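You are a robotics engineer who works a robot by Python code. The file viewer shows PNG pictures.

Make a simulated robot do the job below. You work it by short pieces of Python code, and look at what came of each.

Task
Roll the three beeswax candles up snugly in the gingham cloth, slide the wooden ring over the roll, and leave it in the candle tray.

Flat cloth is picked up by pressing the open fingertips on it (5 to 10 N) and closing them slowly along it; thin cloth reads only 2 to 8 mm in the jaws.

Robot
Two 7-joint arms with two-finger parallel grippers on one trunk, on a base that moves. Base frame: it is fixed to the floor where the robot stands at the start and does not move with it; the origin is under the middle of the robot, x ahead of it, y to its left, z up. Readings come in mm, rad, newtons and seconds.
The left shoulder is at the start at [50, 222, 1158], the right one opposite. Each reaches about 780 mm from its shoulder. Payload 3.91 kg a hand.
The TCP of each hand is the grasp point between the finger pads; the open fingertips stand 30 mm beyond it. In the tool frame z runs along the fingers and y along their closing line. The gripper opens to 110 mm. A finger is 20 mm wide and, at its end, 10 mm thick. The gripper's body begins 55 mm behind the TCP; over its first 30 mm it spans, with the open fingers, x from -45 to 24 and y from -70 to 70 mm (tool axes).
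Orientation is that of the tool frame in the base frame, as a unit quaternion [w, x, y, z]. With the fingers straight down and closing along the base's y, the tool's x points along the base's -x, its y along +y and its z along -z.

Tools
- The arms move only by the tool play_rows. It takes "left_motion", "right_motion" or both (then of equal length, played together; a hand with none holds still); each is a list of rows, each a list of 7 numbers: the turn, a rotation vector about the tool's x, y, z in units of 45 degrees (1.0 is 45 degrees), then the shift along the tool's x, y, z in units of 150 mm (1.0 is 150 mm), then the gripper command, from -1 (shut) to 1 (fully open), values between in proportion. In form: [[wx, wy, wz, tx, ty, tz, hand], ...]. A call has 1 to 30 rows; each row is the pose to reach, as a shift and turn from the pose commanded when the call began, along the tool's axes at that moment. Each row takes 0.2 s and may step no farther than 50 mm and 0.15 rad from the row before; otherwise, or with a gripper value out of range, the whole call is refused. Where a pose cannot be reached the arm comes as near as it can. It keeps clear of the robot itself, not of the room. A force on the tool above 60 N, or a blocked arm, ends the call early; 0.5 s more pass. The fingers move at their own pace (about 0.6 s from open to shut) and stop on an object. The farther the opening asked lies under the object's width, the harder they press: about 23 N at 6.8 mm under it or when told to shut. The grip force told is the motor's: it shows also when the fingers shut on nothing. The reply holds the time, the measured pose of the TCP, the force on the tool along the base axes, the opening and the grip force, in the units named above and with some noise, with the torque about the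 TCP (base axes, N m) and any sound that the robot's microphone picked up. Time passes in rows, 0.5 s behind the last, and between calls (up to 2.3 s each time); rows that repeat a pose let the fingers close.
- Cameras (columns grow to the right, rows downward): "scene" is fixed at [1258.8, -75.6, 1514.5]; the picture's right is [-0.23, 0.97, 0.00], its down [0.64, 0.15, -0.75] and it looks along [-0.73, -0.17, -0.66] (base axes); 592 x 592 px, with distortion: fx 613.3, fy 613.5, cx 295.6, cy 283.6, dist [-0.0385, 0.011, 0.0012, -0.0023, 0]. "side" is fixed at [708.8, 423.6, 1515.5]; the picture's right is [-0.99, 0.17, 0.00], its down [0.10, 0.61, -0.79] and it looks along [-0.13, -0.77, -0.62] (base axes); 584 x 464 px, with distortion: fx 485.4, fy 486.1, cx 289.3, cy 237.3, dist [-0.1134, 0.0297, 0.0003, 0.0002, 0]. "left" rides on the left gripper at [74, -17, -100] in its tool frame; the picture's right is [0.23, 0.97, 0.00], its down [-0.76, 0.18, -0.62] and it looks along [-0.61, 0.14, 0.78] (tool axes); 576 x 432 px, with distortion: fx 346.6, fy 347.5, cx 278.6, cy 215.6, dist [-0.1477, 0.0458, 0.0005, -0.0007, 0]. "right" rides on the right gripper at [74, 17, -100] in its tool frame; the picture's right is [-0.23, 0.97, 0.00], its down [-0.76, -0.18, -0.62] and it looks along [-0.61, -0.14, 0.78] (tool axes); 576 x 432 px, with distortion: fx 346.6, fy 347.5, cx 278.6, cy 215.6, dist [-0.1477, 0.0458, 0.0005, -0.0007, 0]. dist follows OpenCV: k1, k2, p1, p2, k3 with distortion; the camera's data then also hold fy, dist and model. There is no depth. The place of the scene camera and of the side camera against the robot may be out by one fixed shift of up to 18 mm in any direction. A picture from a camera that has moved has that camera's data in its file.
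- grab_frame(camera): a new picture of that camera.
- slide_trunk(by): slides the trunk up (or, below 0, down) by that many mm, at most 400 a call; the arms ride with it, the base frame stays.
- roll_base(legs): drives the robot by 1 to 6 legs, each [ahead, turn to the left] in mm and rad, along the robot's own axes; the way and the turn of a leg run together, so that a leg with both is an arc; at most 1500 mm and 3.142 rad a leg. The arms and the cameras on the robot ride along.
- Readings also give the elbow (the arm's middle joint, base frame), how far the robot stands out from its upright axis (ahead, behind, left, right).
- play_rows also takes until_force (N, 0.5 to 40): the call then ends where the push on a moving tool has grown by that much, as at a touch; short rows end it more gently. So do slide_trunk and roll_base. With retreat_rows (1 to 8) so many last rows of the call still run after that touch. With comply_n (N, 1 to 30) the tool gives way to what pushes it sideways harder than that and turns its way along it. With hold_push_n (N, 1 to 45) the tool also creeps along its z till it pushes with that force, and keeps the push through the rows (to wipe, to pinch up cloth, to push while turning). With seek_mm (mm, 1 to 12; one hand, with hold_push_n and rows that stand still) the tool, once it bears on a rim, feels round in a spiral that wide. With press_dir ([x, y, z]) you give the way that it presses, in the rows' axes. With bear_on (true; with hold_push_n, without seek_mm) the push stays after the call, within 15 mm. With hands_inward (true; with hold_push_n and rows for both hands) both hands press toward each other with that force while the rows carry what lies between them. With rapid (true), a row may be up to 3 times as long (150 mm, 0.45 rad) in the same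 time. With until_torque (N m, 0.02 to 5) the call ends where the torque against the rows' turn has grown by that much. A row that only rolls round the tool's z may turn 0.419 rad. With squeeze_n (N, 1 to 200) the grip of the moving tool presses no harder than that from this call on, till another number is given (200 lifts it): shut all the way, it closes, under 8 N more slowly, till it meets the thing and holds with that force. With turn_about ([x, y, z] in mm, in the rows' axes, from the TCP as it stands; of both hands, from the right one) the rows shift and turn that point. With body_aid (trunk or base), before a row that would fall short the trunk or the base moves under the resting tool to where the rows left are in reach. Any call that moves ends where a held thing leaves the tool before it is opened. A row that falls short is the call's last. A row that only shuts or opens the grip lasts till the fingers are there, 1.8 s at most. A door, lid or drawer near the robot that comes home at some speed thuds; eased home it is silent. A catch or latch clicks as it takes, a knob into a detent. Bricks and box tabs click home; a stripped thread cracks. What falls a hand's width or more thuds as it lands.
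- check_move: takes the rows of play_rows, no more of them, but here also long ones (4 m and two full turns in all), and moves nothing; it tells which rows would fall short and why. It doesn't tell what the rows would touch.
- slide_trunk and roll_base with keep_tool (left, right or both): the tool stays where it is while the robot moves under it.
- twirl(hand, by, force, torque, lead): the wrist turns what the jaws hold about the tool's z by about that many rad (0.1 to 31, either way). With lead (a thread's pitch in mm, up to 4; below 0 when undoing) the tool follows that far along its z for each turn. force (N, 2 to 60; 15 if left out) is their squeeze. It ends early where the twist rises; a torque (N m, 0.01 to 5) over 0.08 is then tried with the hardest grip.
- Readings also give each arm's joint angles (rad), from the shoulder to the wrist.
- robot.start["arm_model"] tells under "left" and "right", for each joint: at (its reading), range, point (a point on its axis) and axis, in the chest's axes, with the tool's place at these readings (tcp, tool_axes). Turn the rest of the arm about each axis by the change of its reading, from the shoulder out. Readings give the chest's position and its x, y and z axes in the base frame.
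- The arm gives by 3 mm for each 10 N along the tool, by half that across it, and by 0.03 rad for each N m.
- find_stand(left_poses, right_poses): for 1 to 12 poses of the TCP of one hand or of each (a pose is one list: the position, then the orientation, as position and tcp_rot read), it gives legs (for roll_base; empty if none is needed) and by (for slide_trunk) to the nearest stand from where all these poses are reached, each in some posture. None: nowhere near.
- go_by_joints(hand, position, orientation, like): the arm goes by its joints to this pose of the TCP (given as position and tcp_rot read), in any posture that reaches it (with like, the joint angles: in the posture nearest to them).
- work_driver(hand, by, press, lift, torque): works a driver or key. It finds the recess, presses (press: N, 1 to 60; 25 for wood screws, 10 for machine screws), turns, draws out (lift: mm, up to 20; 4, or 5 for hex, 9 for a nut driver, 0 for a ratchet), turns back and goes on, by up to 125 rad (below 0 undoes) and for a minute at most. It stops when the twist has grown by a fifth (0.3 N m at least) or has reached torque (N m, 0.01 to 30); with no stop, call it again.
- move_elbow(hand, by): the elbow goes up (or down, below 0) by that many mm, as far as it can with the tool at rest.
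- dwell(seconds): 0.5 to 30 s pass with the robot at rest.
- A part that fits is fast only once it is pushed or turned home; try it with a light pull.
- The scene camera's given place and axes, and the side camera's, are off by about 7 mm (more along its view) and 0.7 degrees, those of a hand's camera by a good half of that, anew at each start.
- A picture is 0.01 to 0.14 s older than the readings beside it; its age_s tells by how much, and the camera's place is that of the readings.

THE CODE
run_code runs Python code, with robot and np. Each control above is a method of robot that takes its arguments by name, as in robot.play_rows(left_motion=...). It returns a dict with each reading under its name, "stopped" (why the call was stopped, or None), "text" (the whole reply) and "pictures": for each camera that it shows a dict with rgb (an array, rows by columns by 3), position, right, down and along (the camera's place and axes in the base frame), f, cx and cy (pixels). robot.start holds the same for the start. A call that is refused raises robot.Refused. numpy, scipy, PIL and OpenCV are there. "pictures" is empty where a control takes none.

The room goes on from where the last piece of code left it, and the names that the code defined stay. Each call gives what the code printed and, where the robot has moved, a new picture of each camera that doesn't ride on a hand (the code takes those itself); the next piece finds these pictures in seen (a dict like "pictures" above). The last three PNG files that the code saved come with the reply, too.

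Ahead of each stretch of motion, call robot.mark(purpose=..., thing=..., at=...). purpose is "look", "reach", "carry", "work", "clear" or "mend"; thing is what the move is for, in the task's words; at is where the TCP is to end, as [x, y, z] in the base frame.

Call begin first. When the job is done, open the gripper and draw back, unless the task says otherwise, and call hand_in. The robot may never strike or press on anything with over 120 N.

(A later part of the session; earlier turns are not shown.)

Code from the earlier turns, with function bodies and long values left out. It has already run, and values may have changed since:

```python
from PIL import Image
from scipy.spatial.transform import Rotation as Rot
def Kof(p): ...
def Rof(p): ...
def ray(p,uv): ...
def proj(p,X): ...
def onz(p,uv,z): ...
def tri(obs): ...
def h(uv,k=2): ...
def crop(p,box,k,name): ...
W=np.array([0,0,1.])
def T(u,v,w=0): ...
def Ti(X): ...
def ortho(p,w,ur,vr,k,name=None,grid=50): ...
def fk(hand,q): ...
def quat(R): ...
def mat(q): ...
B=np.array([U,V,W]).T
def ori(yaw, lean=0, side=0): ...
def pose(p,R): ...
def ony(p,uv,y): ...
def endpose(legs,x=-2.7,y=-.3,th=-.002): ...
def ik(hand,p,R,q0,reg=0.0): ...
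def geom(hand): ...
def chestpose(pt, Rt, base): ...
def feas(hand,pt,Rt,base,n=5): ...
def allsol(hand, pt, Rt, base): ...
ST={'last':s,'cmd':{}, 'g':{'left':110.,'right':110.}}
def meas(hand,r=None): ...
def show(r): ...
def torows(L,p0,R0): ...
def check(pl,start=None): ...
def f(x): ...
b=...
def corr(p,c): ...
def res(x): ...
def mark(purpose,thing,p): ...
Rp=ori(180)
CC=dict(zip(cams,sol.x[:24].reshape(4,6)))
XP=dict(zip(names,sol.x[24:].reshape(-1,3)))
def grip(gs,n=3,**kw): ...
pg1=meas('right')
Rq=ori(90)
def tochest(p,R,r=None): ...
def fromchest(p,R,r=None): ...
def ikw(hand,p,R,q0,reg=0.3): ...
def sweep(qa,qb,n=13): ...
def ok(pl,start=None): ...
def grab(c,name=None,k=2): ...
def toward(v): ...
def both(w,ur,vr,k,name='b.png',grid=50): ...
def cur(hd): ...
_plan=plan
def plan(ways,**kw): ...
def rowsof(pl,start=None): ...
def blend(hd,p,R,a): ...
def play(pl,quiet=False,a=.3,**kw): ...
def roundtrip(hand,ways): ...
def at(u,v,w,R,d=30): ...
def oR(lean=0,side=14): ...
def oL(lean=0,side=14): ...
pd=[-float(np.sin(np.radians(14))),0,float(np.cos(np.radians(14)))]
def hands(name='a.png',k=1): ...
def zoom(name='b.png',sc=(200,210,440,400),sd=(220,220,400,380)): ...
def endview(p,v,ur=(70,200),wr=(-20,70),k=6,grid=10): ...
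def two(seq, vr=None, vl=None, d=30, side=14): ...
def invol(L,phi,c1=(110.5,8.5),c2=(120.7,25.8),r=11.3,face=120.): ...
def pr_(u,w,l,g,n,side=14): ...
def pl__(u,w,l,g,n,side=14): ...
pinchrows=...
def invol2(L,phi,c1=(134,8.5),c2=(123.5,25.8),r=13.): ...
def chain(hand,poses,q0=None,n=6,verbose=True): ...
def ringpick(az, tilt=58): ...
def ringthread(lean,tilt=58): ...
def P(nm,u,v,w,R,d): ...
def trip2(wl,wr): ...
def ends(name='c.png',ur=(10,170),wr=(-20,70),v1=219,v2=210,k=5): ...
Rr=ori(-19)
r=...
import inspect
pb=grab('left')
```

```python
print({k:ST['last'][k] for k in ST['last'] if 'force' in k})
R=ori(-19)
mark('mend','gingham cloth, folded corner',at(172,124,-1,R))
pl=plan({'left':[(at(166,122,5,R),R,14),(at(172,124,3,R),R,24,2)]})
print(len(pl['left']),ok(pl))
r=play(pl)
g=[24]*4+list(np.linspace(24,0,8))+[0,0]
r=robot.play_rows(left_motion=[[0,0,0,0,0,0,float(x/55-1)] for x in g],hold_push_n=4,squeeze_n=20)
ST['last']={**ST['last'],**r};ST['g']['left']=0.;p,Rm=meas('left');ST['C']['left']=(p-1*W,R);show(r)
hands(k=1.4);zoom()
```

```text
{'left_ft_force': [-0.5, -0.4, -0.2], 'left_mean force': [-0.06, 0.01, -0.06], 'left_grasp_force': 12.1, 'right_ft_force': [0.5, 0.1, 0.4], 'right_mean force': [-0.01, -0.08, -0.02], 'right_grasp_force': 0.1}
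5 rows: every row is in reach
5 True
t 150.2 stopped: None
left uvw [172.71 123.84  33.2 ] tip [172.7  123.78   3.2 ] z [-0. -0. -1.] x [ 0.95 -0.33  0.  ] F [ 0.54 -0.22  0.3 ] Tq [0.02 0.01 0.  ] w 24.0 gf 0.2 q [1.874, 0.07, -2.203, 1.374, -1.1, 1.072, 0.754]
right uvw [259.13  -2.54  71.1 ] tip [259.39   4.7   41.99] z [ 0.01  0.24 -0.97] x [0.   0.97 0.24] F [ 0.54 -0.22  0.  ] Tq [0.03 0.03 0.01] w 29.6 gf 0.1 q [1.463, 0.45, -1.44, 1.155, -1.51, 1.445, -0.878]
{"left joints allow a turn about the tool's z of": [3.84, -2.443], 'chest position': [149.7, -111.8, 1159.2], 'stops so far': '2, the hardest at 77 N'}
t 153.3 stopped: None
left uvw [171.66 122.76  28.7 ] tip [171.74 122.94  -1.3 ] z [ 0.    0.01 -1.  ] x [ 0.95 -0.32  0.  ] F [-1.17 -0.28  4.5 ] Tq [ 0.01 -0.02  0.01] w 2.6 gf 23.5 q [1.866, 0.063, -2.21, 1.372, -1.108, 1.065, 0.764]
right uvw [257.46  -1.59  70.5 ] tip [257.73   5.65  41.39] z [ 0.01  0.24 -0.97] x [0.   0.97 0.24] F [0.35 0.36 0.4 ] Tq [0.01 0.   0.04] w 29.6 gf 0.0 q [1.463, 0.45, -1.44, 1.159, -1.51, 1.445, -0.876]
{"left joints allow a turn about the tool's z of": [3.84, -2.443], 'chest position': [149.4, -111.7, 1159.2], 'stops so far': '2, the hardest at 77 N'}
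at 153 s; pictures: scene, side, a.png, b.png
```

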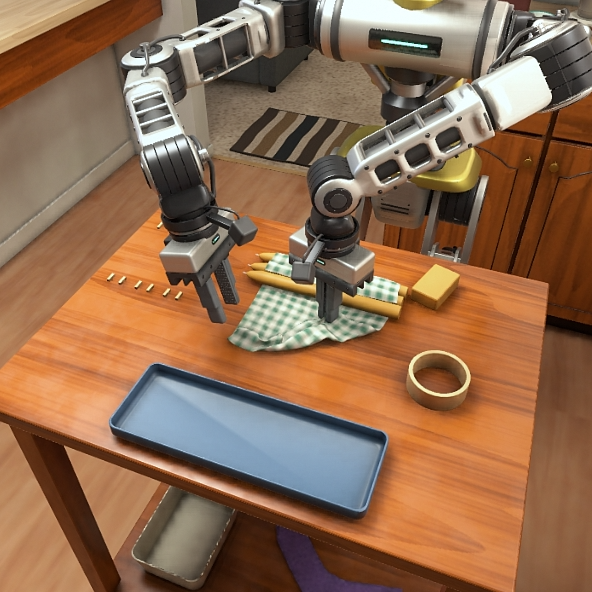

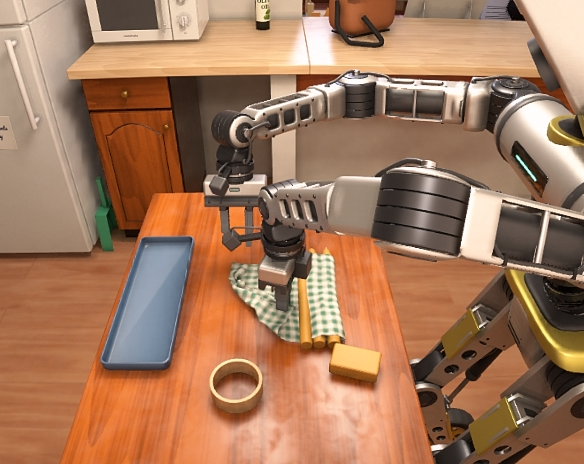

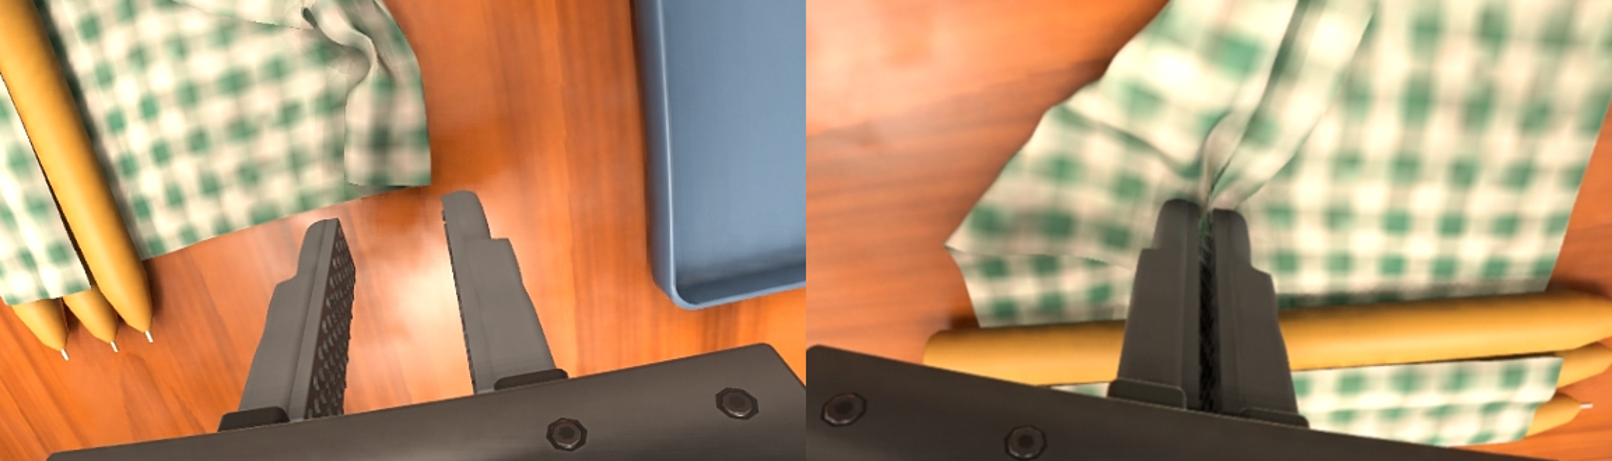

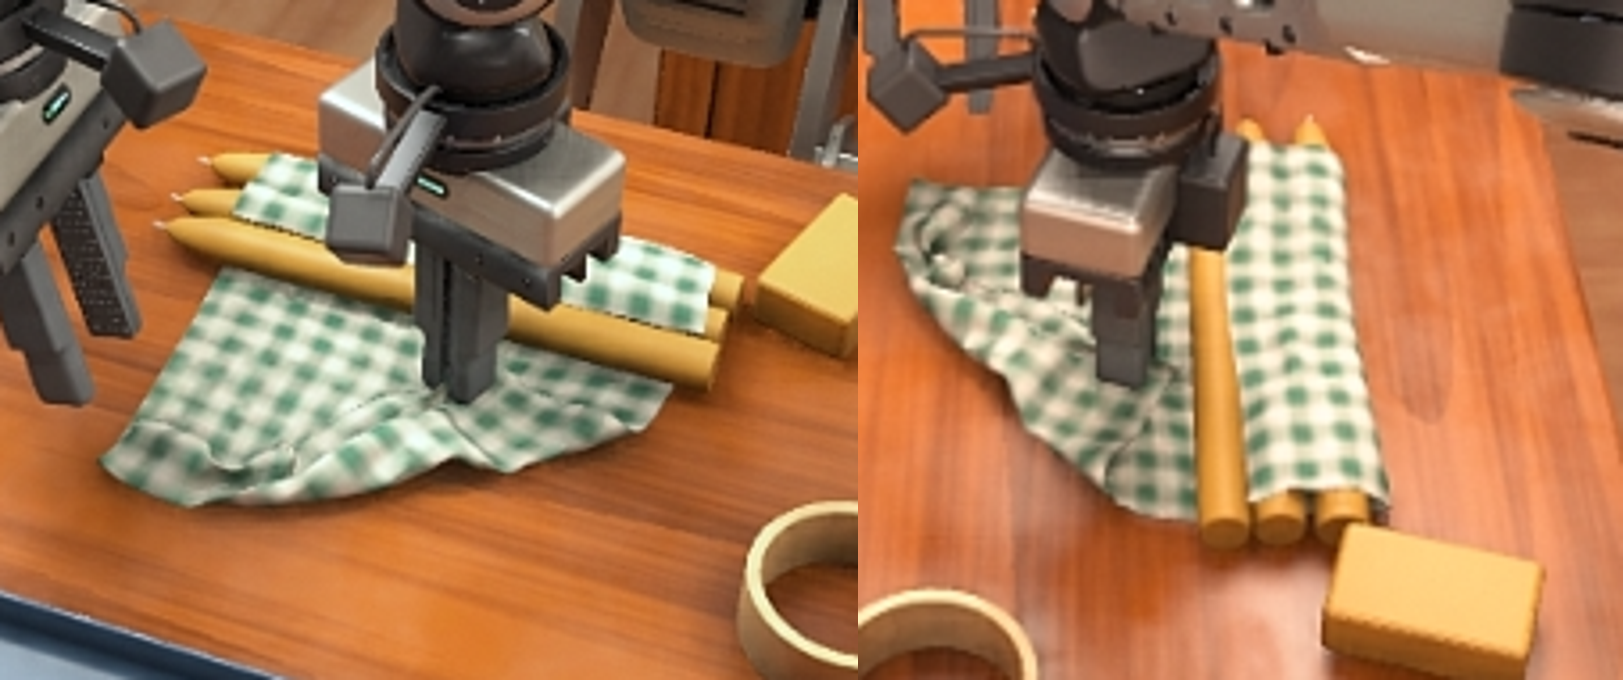

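```python
def oo(f,lean): return ori(-19-71*f,lean,14*f)
seq=[(176,126,22,.1,0),(192,137,44,.3,0),(218,154,52,.55,3),(246,174,38,.8,8),(264,187,12,1,12)]
way=[(at(u,v,w,oo(f,l)),oo(f,l),0.) for u,v,w,f,l in seq]
mark('mend','gingham cloth, unfold the corner',way[-1][0])
pl=plan({'left':way})
print(len(pl['left']))
if ok(pl): r=play(pl)
hands(k=1.4);zoom()
```

```text
13
13 rows: every row is in reach
t 156.4 stopped: None
left uvw [270.64 194.63  38.8 ] tip [264.75 187.28  10.32] z [-0.2  -0.24 -0.95] x [ 0.05 -0.97  0.24] F [-0.17 -0.84 -0.2 ] Tq [-0.07 -0.02  0.04] w 2.6 gf 23.1 q [1.564, 0.119, -1.871, 0.614, -1.012, 1.466, -1.112]
right uvw [257.75  -1.44  70.3 ] tip [258.01   5.8   41.19] z [ 0.01  0.24 -0.97] x [0.   0.97 0.24] F [-0.36 -0.26  0.1 ] Tq [ 0.    0.04 -0.01] w 29.6 gf 0.1 q [1.463, 0.45, -1.44, 1.159, -1.51, 1.445, -0.876]
{"left joints allow a turn about the tool's z of": [1.92, -4.189], 'chest position': [149.7, -111.7, 1159.2], 'stops so far': '2, the hardest at 77 N'}
at 157 s; pictures: scene, side, a.png, b.png
```

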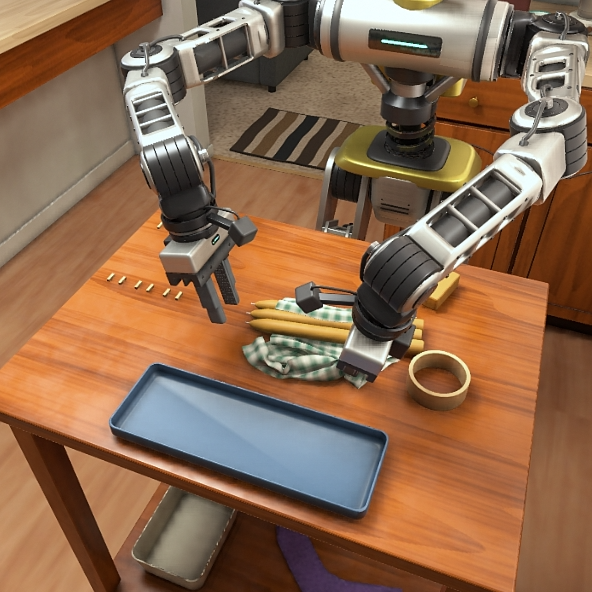

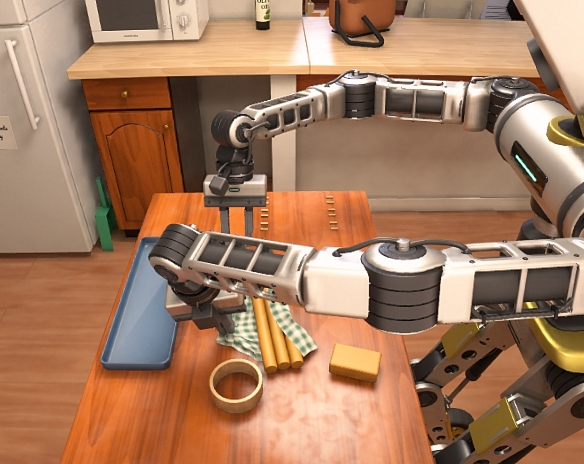

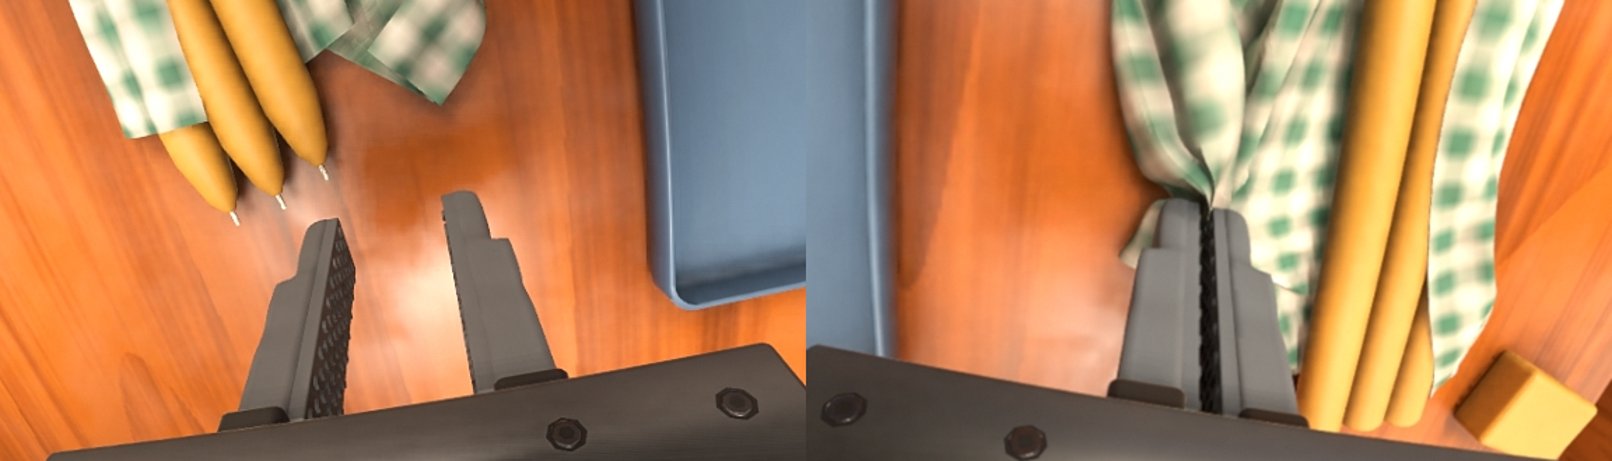

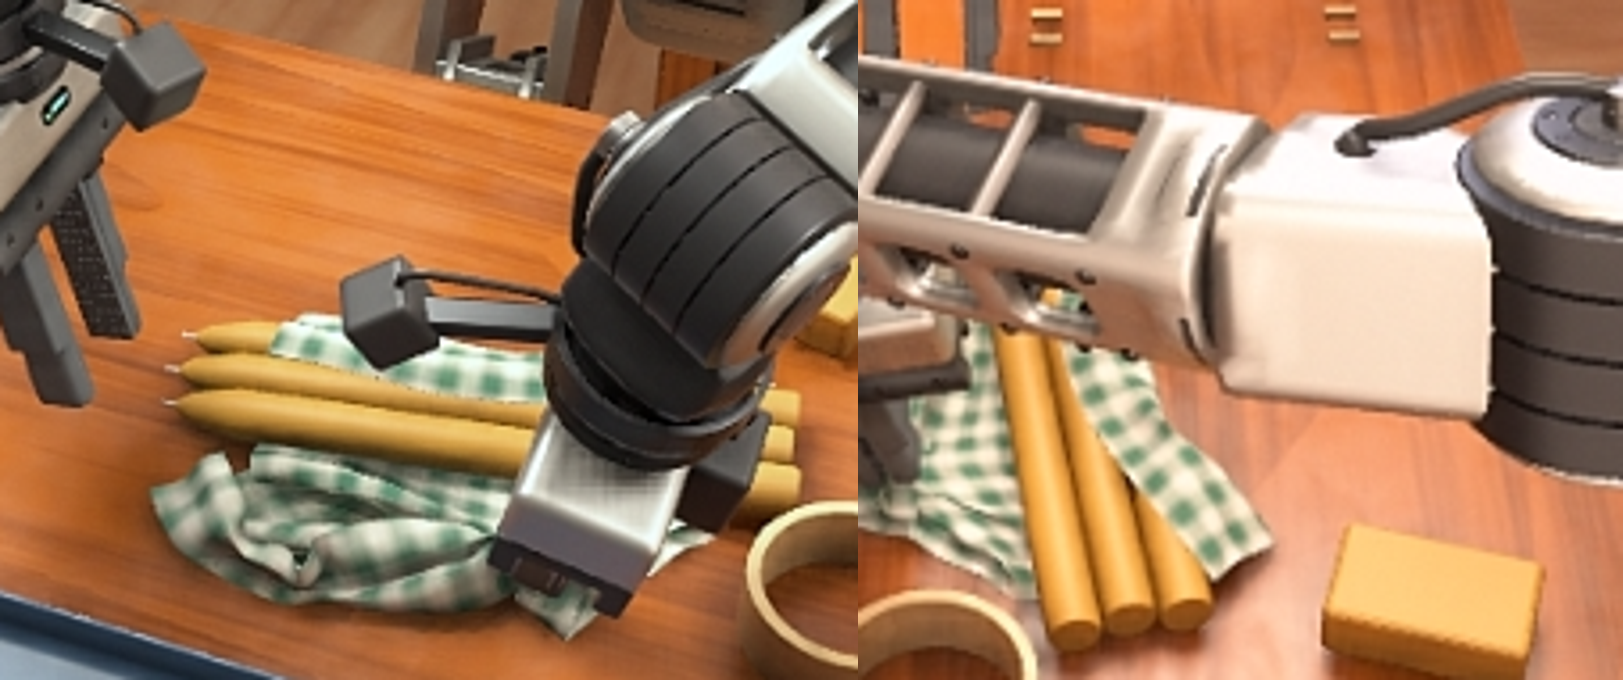

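```python
both(3,(100,360),(-30,300),2.4,'b.png')
pa=grab('right');pb=grab('left')
Image.fromarray(pb['rgb']).resize((576*2,432*2),Image.BICUBIC).save('a.png')
Image.fromarray(grab('scene')['rgb']).crop((230,270,450,410)).resize((1540,980),Image.BICUBIC).save('c.png')
```

```text
at 157 s; pictures: b.png, a.png, c.png
```

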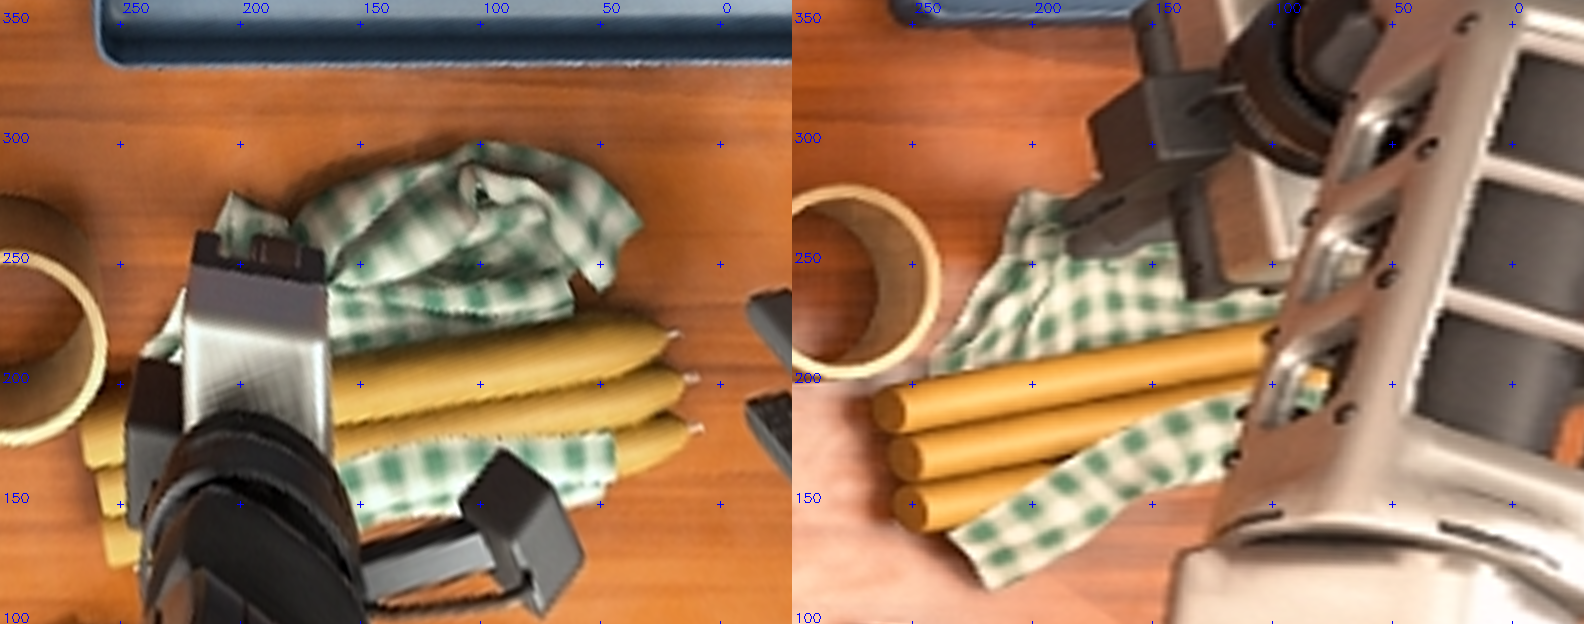

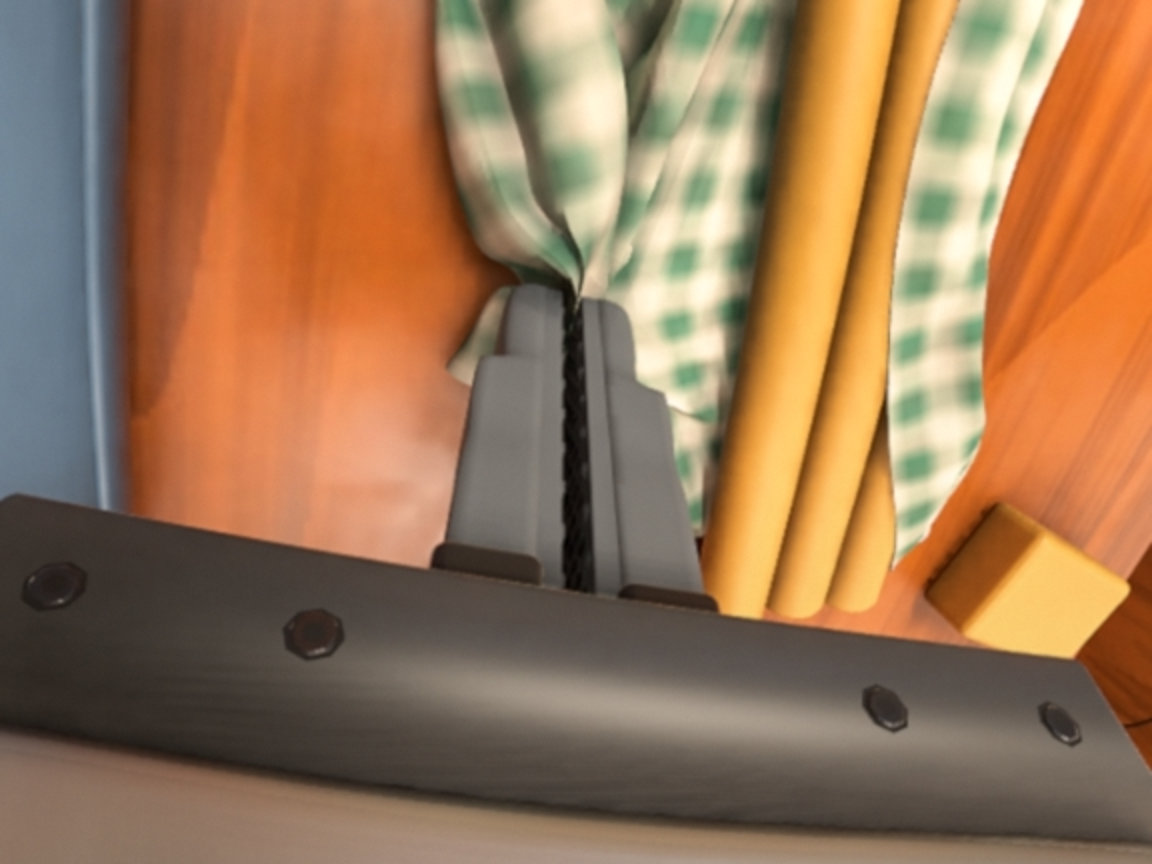

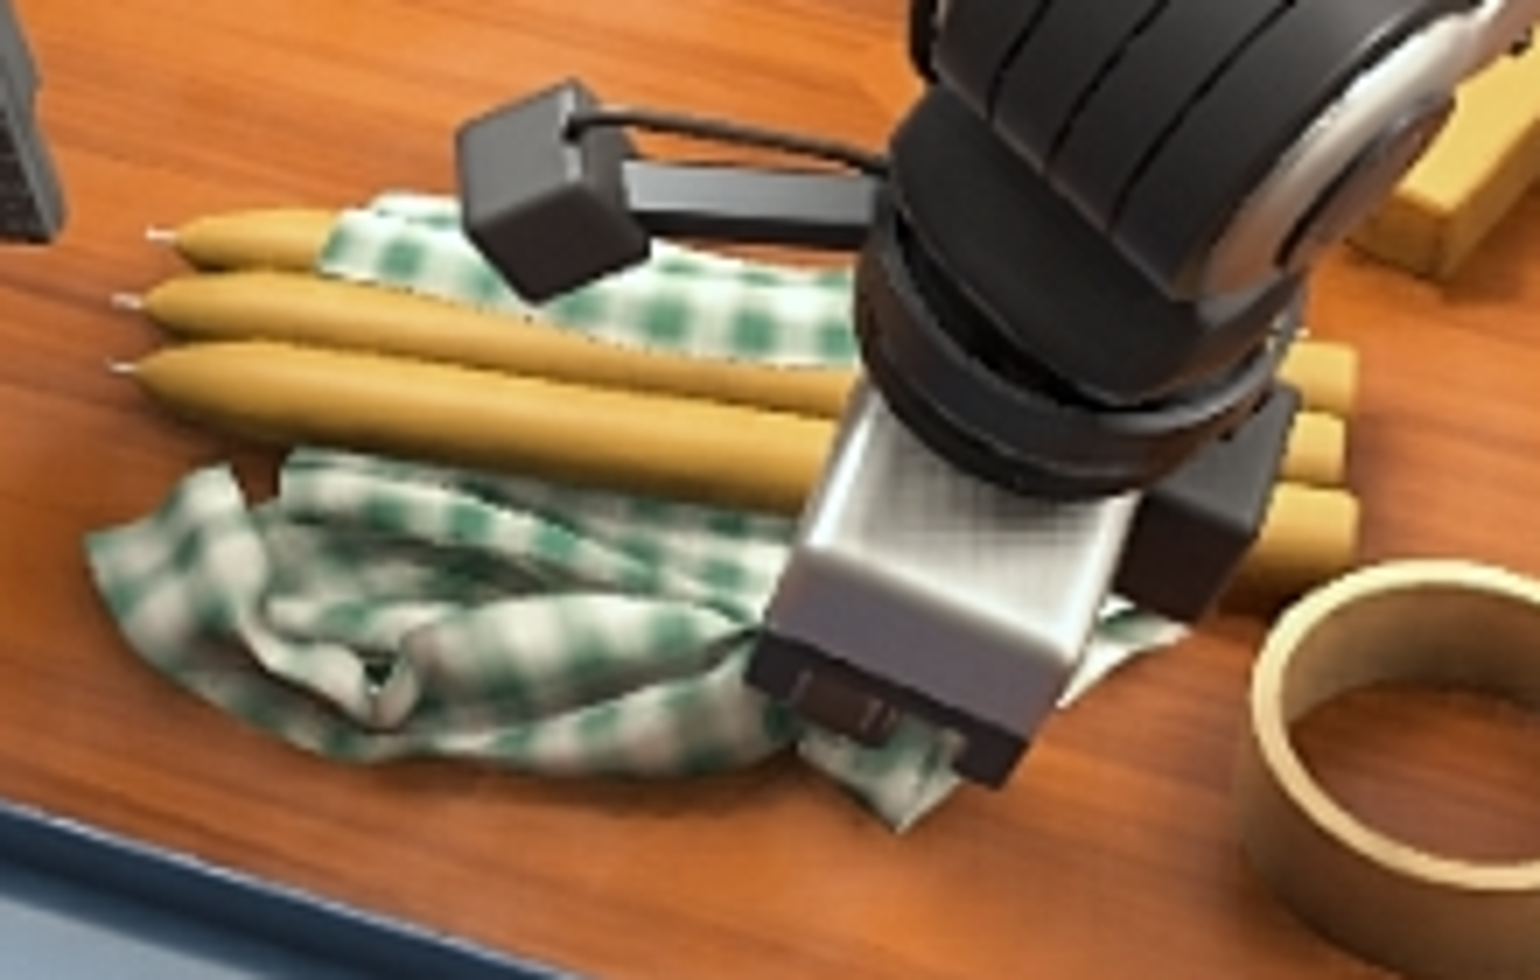

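```python
both(8.5,(100,300),(-10,290),2.6,'b.png',25)
both(-1,(-30,260),(-290,-50),3.2,'a.png',25)
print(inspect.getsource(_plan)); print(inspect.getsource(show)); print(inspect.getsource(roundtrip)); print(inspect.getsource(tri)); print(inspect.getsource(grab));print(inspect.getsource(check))
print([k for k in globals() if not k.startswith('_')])
```

```text
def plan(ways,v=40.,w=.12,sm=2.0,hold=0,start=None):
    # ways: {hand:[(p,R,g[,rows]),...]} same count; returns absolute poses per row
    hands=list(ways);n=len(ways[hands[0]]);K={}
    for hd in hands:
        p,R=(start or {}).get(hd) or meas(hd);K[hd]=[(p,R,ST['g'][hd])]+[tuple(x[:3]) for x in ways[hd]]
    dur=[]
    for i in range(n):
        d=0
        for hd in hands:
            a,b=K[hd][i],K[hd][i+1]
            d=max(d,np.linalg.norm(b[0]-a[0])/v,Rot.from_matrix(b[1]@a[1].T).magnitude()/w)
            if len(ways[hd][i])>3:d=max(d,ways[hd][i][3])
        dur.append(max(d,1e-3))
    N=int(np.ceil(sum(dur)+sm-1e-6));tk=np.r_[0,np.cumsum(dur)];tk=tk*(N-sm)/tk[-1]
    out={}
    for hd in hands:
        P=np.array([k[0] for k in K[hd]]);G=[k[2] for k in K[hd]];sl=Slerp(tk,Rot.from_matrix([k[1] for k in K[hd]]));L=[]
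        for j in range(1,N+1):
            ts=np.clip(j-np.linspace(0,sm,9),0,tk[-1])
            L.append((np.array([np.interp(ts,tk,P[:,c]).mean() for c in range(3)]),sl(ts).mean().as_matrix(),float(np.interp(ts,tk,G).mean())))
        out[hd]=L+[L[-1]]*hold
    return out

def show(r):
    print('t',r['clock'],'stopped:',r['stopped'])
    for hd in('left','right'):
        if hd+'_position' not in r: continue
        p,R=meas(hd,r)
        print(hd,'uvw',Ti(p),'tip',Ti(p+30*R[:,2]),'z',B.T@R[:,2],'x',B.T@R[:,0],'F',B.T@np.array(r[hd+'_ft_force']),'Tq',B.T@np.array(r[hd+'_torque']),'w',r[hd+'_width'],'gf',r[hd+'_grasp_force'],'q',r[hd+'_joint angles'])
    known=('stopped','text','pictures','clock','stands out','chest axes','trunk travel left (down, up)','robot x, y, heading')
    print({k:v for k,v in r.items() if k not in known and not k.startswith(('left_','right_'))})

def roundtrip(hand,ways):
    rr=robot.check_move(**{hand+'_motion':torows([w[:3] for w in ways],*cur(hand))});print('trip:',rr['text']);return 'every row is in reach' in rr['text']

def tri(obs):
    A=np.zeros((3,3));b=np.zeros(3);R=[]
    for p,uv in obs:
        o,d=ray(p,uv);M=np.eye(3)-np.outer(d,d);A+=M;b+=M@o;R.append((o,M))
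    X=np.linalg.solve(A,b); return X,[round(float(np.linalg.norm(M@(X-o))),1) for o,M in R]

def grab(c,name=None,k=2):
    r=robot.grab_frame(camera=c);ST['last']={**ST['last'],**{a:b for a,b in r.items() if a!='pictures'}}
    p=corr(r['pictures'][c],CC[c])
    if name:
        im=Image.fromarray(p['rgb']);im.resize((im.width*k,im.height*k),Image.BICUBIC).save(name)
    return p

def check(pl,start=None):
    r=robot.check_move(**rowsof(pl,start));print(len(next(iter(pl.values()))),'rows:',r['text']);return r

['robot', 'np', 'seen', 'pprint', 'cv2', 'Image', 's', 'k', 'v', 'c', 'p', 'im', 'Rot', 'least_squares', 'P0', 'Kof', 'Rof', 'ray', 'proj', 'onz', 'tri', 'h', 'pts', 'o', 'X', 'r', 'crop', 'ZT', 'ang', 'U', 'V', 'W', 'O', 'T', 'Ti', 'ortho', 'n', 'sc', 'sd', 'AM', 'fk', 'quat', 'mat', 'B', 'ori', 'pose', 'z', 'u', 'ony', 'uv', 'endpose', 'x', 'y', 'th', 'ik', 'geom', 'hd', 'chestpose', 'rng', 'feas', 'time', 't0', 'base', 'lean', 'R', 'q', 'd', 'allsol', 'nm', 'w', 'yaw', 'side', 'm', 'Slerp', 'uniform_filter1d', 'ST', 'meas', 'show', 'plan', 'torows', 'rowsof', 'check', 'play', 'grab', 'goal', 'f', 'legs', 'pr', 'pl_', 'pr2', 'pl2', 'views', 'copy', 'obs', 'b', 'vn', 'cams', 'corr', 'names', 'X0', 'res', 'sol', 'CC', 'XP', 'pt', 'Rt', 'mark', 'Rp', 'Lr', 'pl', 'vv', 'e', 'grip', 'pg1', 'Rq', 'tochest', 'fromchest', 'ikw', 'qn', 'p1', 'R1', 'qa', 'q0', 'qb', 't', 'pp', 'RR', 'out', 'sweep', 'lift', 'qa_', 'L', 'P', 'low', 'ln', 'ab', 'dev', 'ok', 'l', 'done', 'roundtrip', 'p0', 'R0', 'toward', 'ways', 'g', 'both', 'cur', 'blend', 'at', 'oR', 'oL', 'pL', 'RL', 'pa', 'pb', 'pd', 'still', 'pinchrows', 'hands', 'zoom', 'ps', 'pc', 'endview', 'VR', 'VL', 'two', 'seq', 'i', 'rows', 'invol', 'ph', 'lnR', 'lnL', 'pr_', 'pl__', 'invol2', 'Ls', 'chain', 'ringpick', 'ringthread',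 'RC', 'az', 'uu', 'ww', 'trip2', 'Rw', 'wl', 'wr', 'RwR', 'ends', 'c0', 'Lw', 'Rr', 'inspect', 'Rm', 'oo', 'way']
at 157 s; pictures: b.png, a.png
```

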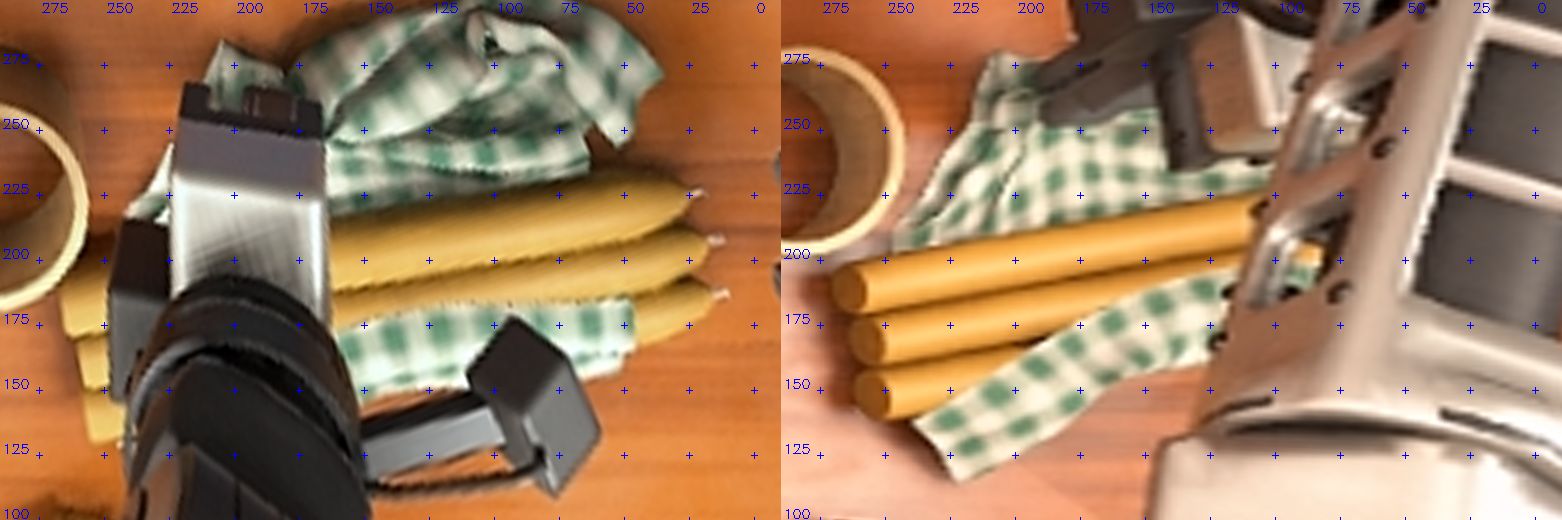

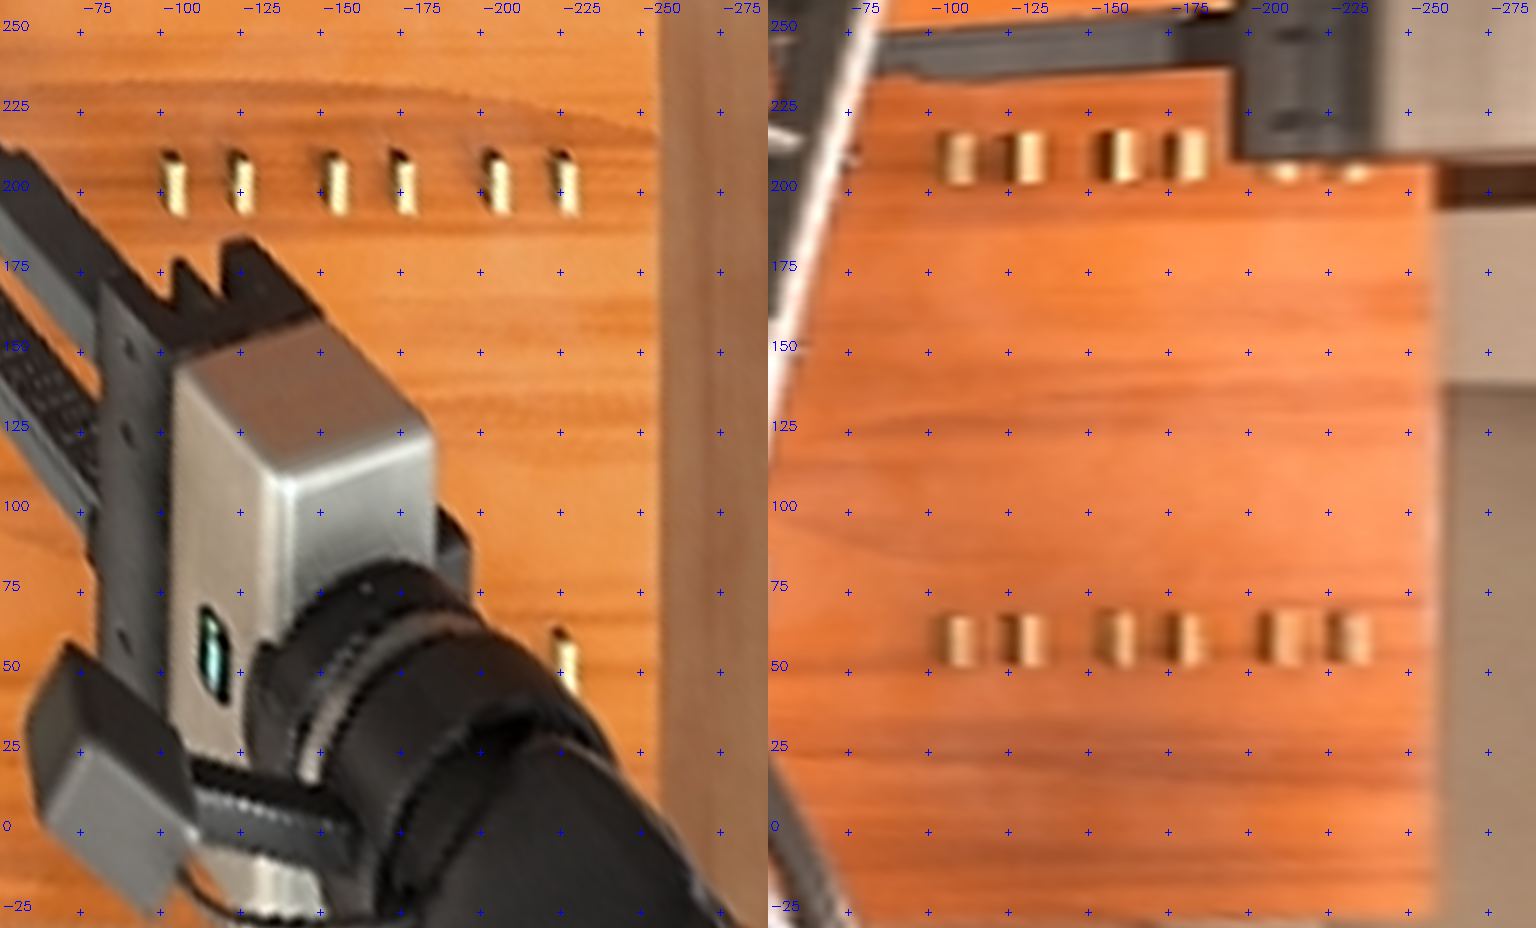

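```python
print(Ti(pg1), B.T@Rp, B.T@Rq)
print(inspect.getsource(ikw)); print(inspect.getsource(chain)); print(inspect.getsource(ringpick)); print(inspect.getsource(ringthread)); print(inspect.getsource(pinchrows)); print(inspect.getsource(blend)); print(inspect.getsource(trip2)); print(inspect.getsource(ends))
print(pd)
st=robot.start['pictures']
a=ortho(corr(st['scene'],CC['scene']),6.5,(-30,280),(-270,-70),2.8,None,25);b=ortho(corr(st['side'],CC['side']),6.5,(-30,280),(-270,-70),2.8,None,25)
Image.fromarray(np.hstack([a,b])).save('a.png')
```

```text
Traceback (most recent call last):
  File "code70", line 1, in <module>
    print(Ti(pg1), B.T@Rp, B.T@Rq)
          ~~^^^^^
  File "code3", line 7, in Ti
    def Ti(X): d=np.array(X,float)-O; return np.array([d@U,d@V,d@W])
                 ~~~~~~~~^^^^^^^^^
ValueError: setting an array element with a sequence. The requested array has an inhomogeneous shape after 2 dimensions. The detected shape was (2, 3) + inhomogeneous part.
at 157 s; pictures: none, as the robot has not moved
```

```python
print(B.T@Rp, B.T@Rq)
print(pd)
st=robot.start['pictures']
a=ortho(corr(st['scene'],CC['scene']),6.5,(-30,280),(-270,-70),2.8,None,25);b=ortho(corr(st['side'],CC['side']),6.5,(-30,280),(-270,-70),2.8,None,25)
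Image.fromarray(np.hstack([a,b])).save('a.png')
```

```text
[[-1.  0.  0.]
 [ 0.  1.  0.]
 [ 0.  0. -1.]] [[ 0.  1.  0.]
 [ 1. -0.  0.]
 [ 0.  0. -1.]]
[-0.24192189559966773, 0, 0.9702957262759965]
at 157 s; pictures: a.png
```

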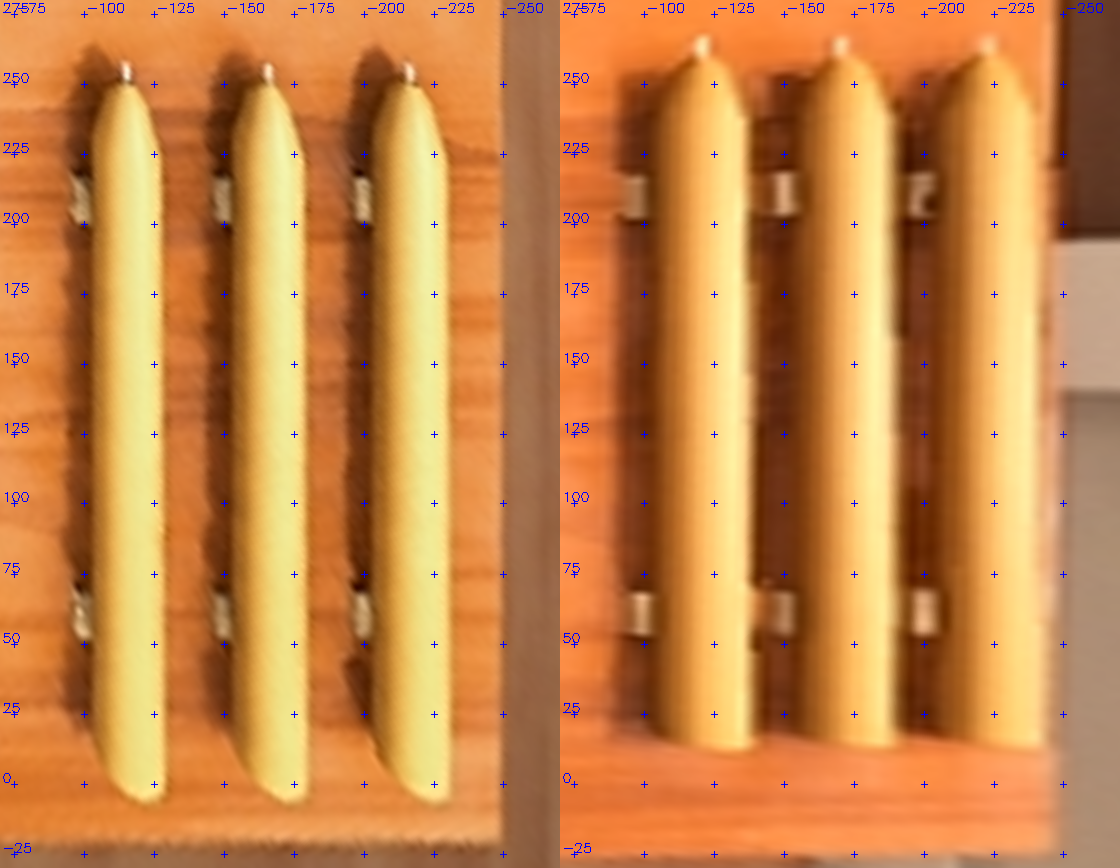

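```python
for x in pg1: print(Ti(x[0]),x[2])
for nm in ['pr','pl_','pr2','pl2']:
    p=globals()[nm]
    try: print(nm,Ti(p['position']),B.T@np.array(p['along']))
    except Exception as e: print(nm,type(p))
print(XP if len(str(XP))<1500 else {k:Ti(v) for k,v in XP.items()})
def Rz(a): return B@Rot.from_euler('z',a,degrees=True).as_matrix()@B.T
chain('right',[('F',T(209,143,40),ori(99)),('up',T(200,120,90),ori(105)),('slot3',T(125,-213,40),ori(180)),('slot1',T(125,-113,40),ori(180))])
chain('right',[('F',T(209,143,40),ori(99)),('up',T(200,120,90),ori(90)),('slot3',T(145,-213,40),ori(0)),('slot1',T(145,-113,40),ori(0))])
```

```text
[ -11.2   825.27 -339.  ] 919.9
[-467.55  203.42 -884.  ] [ 0.   -0.01 -1.  ]
pr [-176.99 -270.92  347.2 ] [ 0.54 -0.31 -0.78]
pl_ [  8.4    3.93 372.4 ] [ 0.62 -0.04 -0.78]
pr2 [ -71.85 -217.93  346.6 ] [ 0.6  -0.14 -0.78]
pl2 [ 28.58  97.91 372.  ] [ 0.61  0.14 -0.78]
{'A': array([ 430.07, -271.33,  886.93]), 'B': array([461.92, -63.91, 886.89]), 'C': array([ 764.39, -111.64,  887.12]), 'D': array([ 732.53, -320.13,  887.31]), 'Tnr': array([ 364.5 , -519.57,  883.51]), 'Tnl': array([463.83, 146.9 , 882.39]), 'ringtop': array([710.98, -15.14, 910.99]), 'wick1': array([ 673.45, -420.48,  898.23]), 'wick2': array([ 665.85, -469.68,  898.34]), 'wick3': array([ 658.98, -518.71,  898.21]), 'butt1': array([ 428.07, -384.64,  898.35]), 'butt2': array([ 420.89, -433.14,  898.39]), 'butt3': array([ 412.87, -482.2 ,  898.39]), 'blockfl': array([568.98, -23.49, 907.93])}
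right F [ 1.48  0.03 -1.59  1.06 -1.64  1.51 -0.69] err 0.0 margin 0.43 elbow [ 45. -94. 248.]
right up [ 1.56  0.13 -1.54  1.21 -1.59  1.6  -0.75] err 0.0 margin 0.41 elbow [  46. -124.  273.]
right slot3 [ 1.48  1.16 -1.6   1.81 -1.64  1.47 -2.49] err 0.0 margin 0.42 elbow [-115. -371.  262.]
right slot1 [ 1.48  0.93 -1.6   1.87 -1.66  1.48 -2.2 ] err 0.0 margin 0.52 elbow [ -59. -334.  257.]
right F [ 1.48  0.03 -1.59  1.06 -1.64  1.51 -0.69] err 0.0 margin 0.43 elbow [ 45. -94. 248.]
right up [ 1.56  0.13 -1.54  1.21 -1.59  1.6  -0.49] err 0.0 margin 0.41 elbow [  46. -124.  273.]
right slot3 [ 1.44  1.1  -1.55  1.72 -1.64  1.48  0.62] err 0.0 margin 0.42 elbow [-100. -363.  256.]
right slot1 [ 1.45  0.89 -1.56  1.78 -1.66  1.51  0.9 ] err 0.0 margin 0.5 elbow [ -50. -325.  251.]
at 157 s; pictures: none, as the robot has not moved
```

```python
def oC(yaw,lean=0): return Rz(yaw-90)@ori(90,lean)
RF=oC(99.8,10)
pR,RR_=cur('right');pLc,RLc=cur('left')
RLw=Rz(15)@oL(0)
wl=[(pLc,RLc,22,2),(at(262,195,55,RLc),RLc,24),(at(200,290,90,RLw),RLw,30),(at(130,345,90,RLw),RLw,30)]
wr=[(pR,RR_,30),(pR,RR_,30),(at(230,60,55,oC(95,5)),oC(95,5),26),(at(196,152,40,RF),RF,24)]
mark('mend','beeswax candles, take off the bunched cloth',wr[-1][0])
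pl=plan({'left':wl,'right':wr})
if ok(pl): r=play(pl)
pa=grab('right','a.png');ortho(pa,8.5,(120,300),(120,290),4,'b.png',25);zoom('c.png',sc=(220,250,460,420),sd=(190,230,370,400))
```

```text
11 rows: every row is in reach
t 159.7 stopped: None
left uvw [128.47 353.07 117.6 ] tip [130.4  346.12  88.48] z [ 0.06 -0.23 -0.97] x [ 0.25 -0.94  0.24] F [-0.2  -0.03  0.1 ] Tq [-0.    0.01 -0.01] w 29.9 gf 0.1 q [2.025, 1.044, -2.039, 1.897, -1.255, 1.227, -0.552]
right uvw [201.7  153.61  69.3 ] tip [196.53 152.76  39.76] z [-0.17 -0.03 -0.98] x [-0.17  0.98  0.  ] F [-0.4   0.65 -0.3 ] Tq [-0.03  0.01  0.02] w 24.6 gf 0.1 q [1.524, -0.101, -1.543, 0.813, -1.508, 1.691, -0.824]
{"left joints allow a turn about the tool's z of": [2.443, -3.665], "right joints allow a turn about the tool's z of": [3.84, -2.094], 'chest position': [149.8, -112.8, 1158.6], 'stops so far': '2, the hardest at 77 N'}
at 160 s; pictures: scene, side, a.png, b.png, c.png
```

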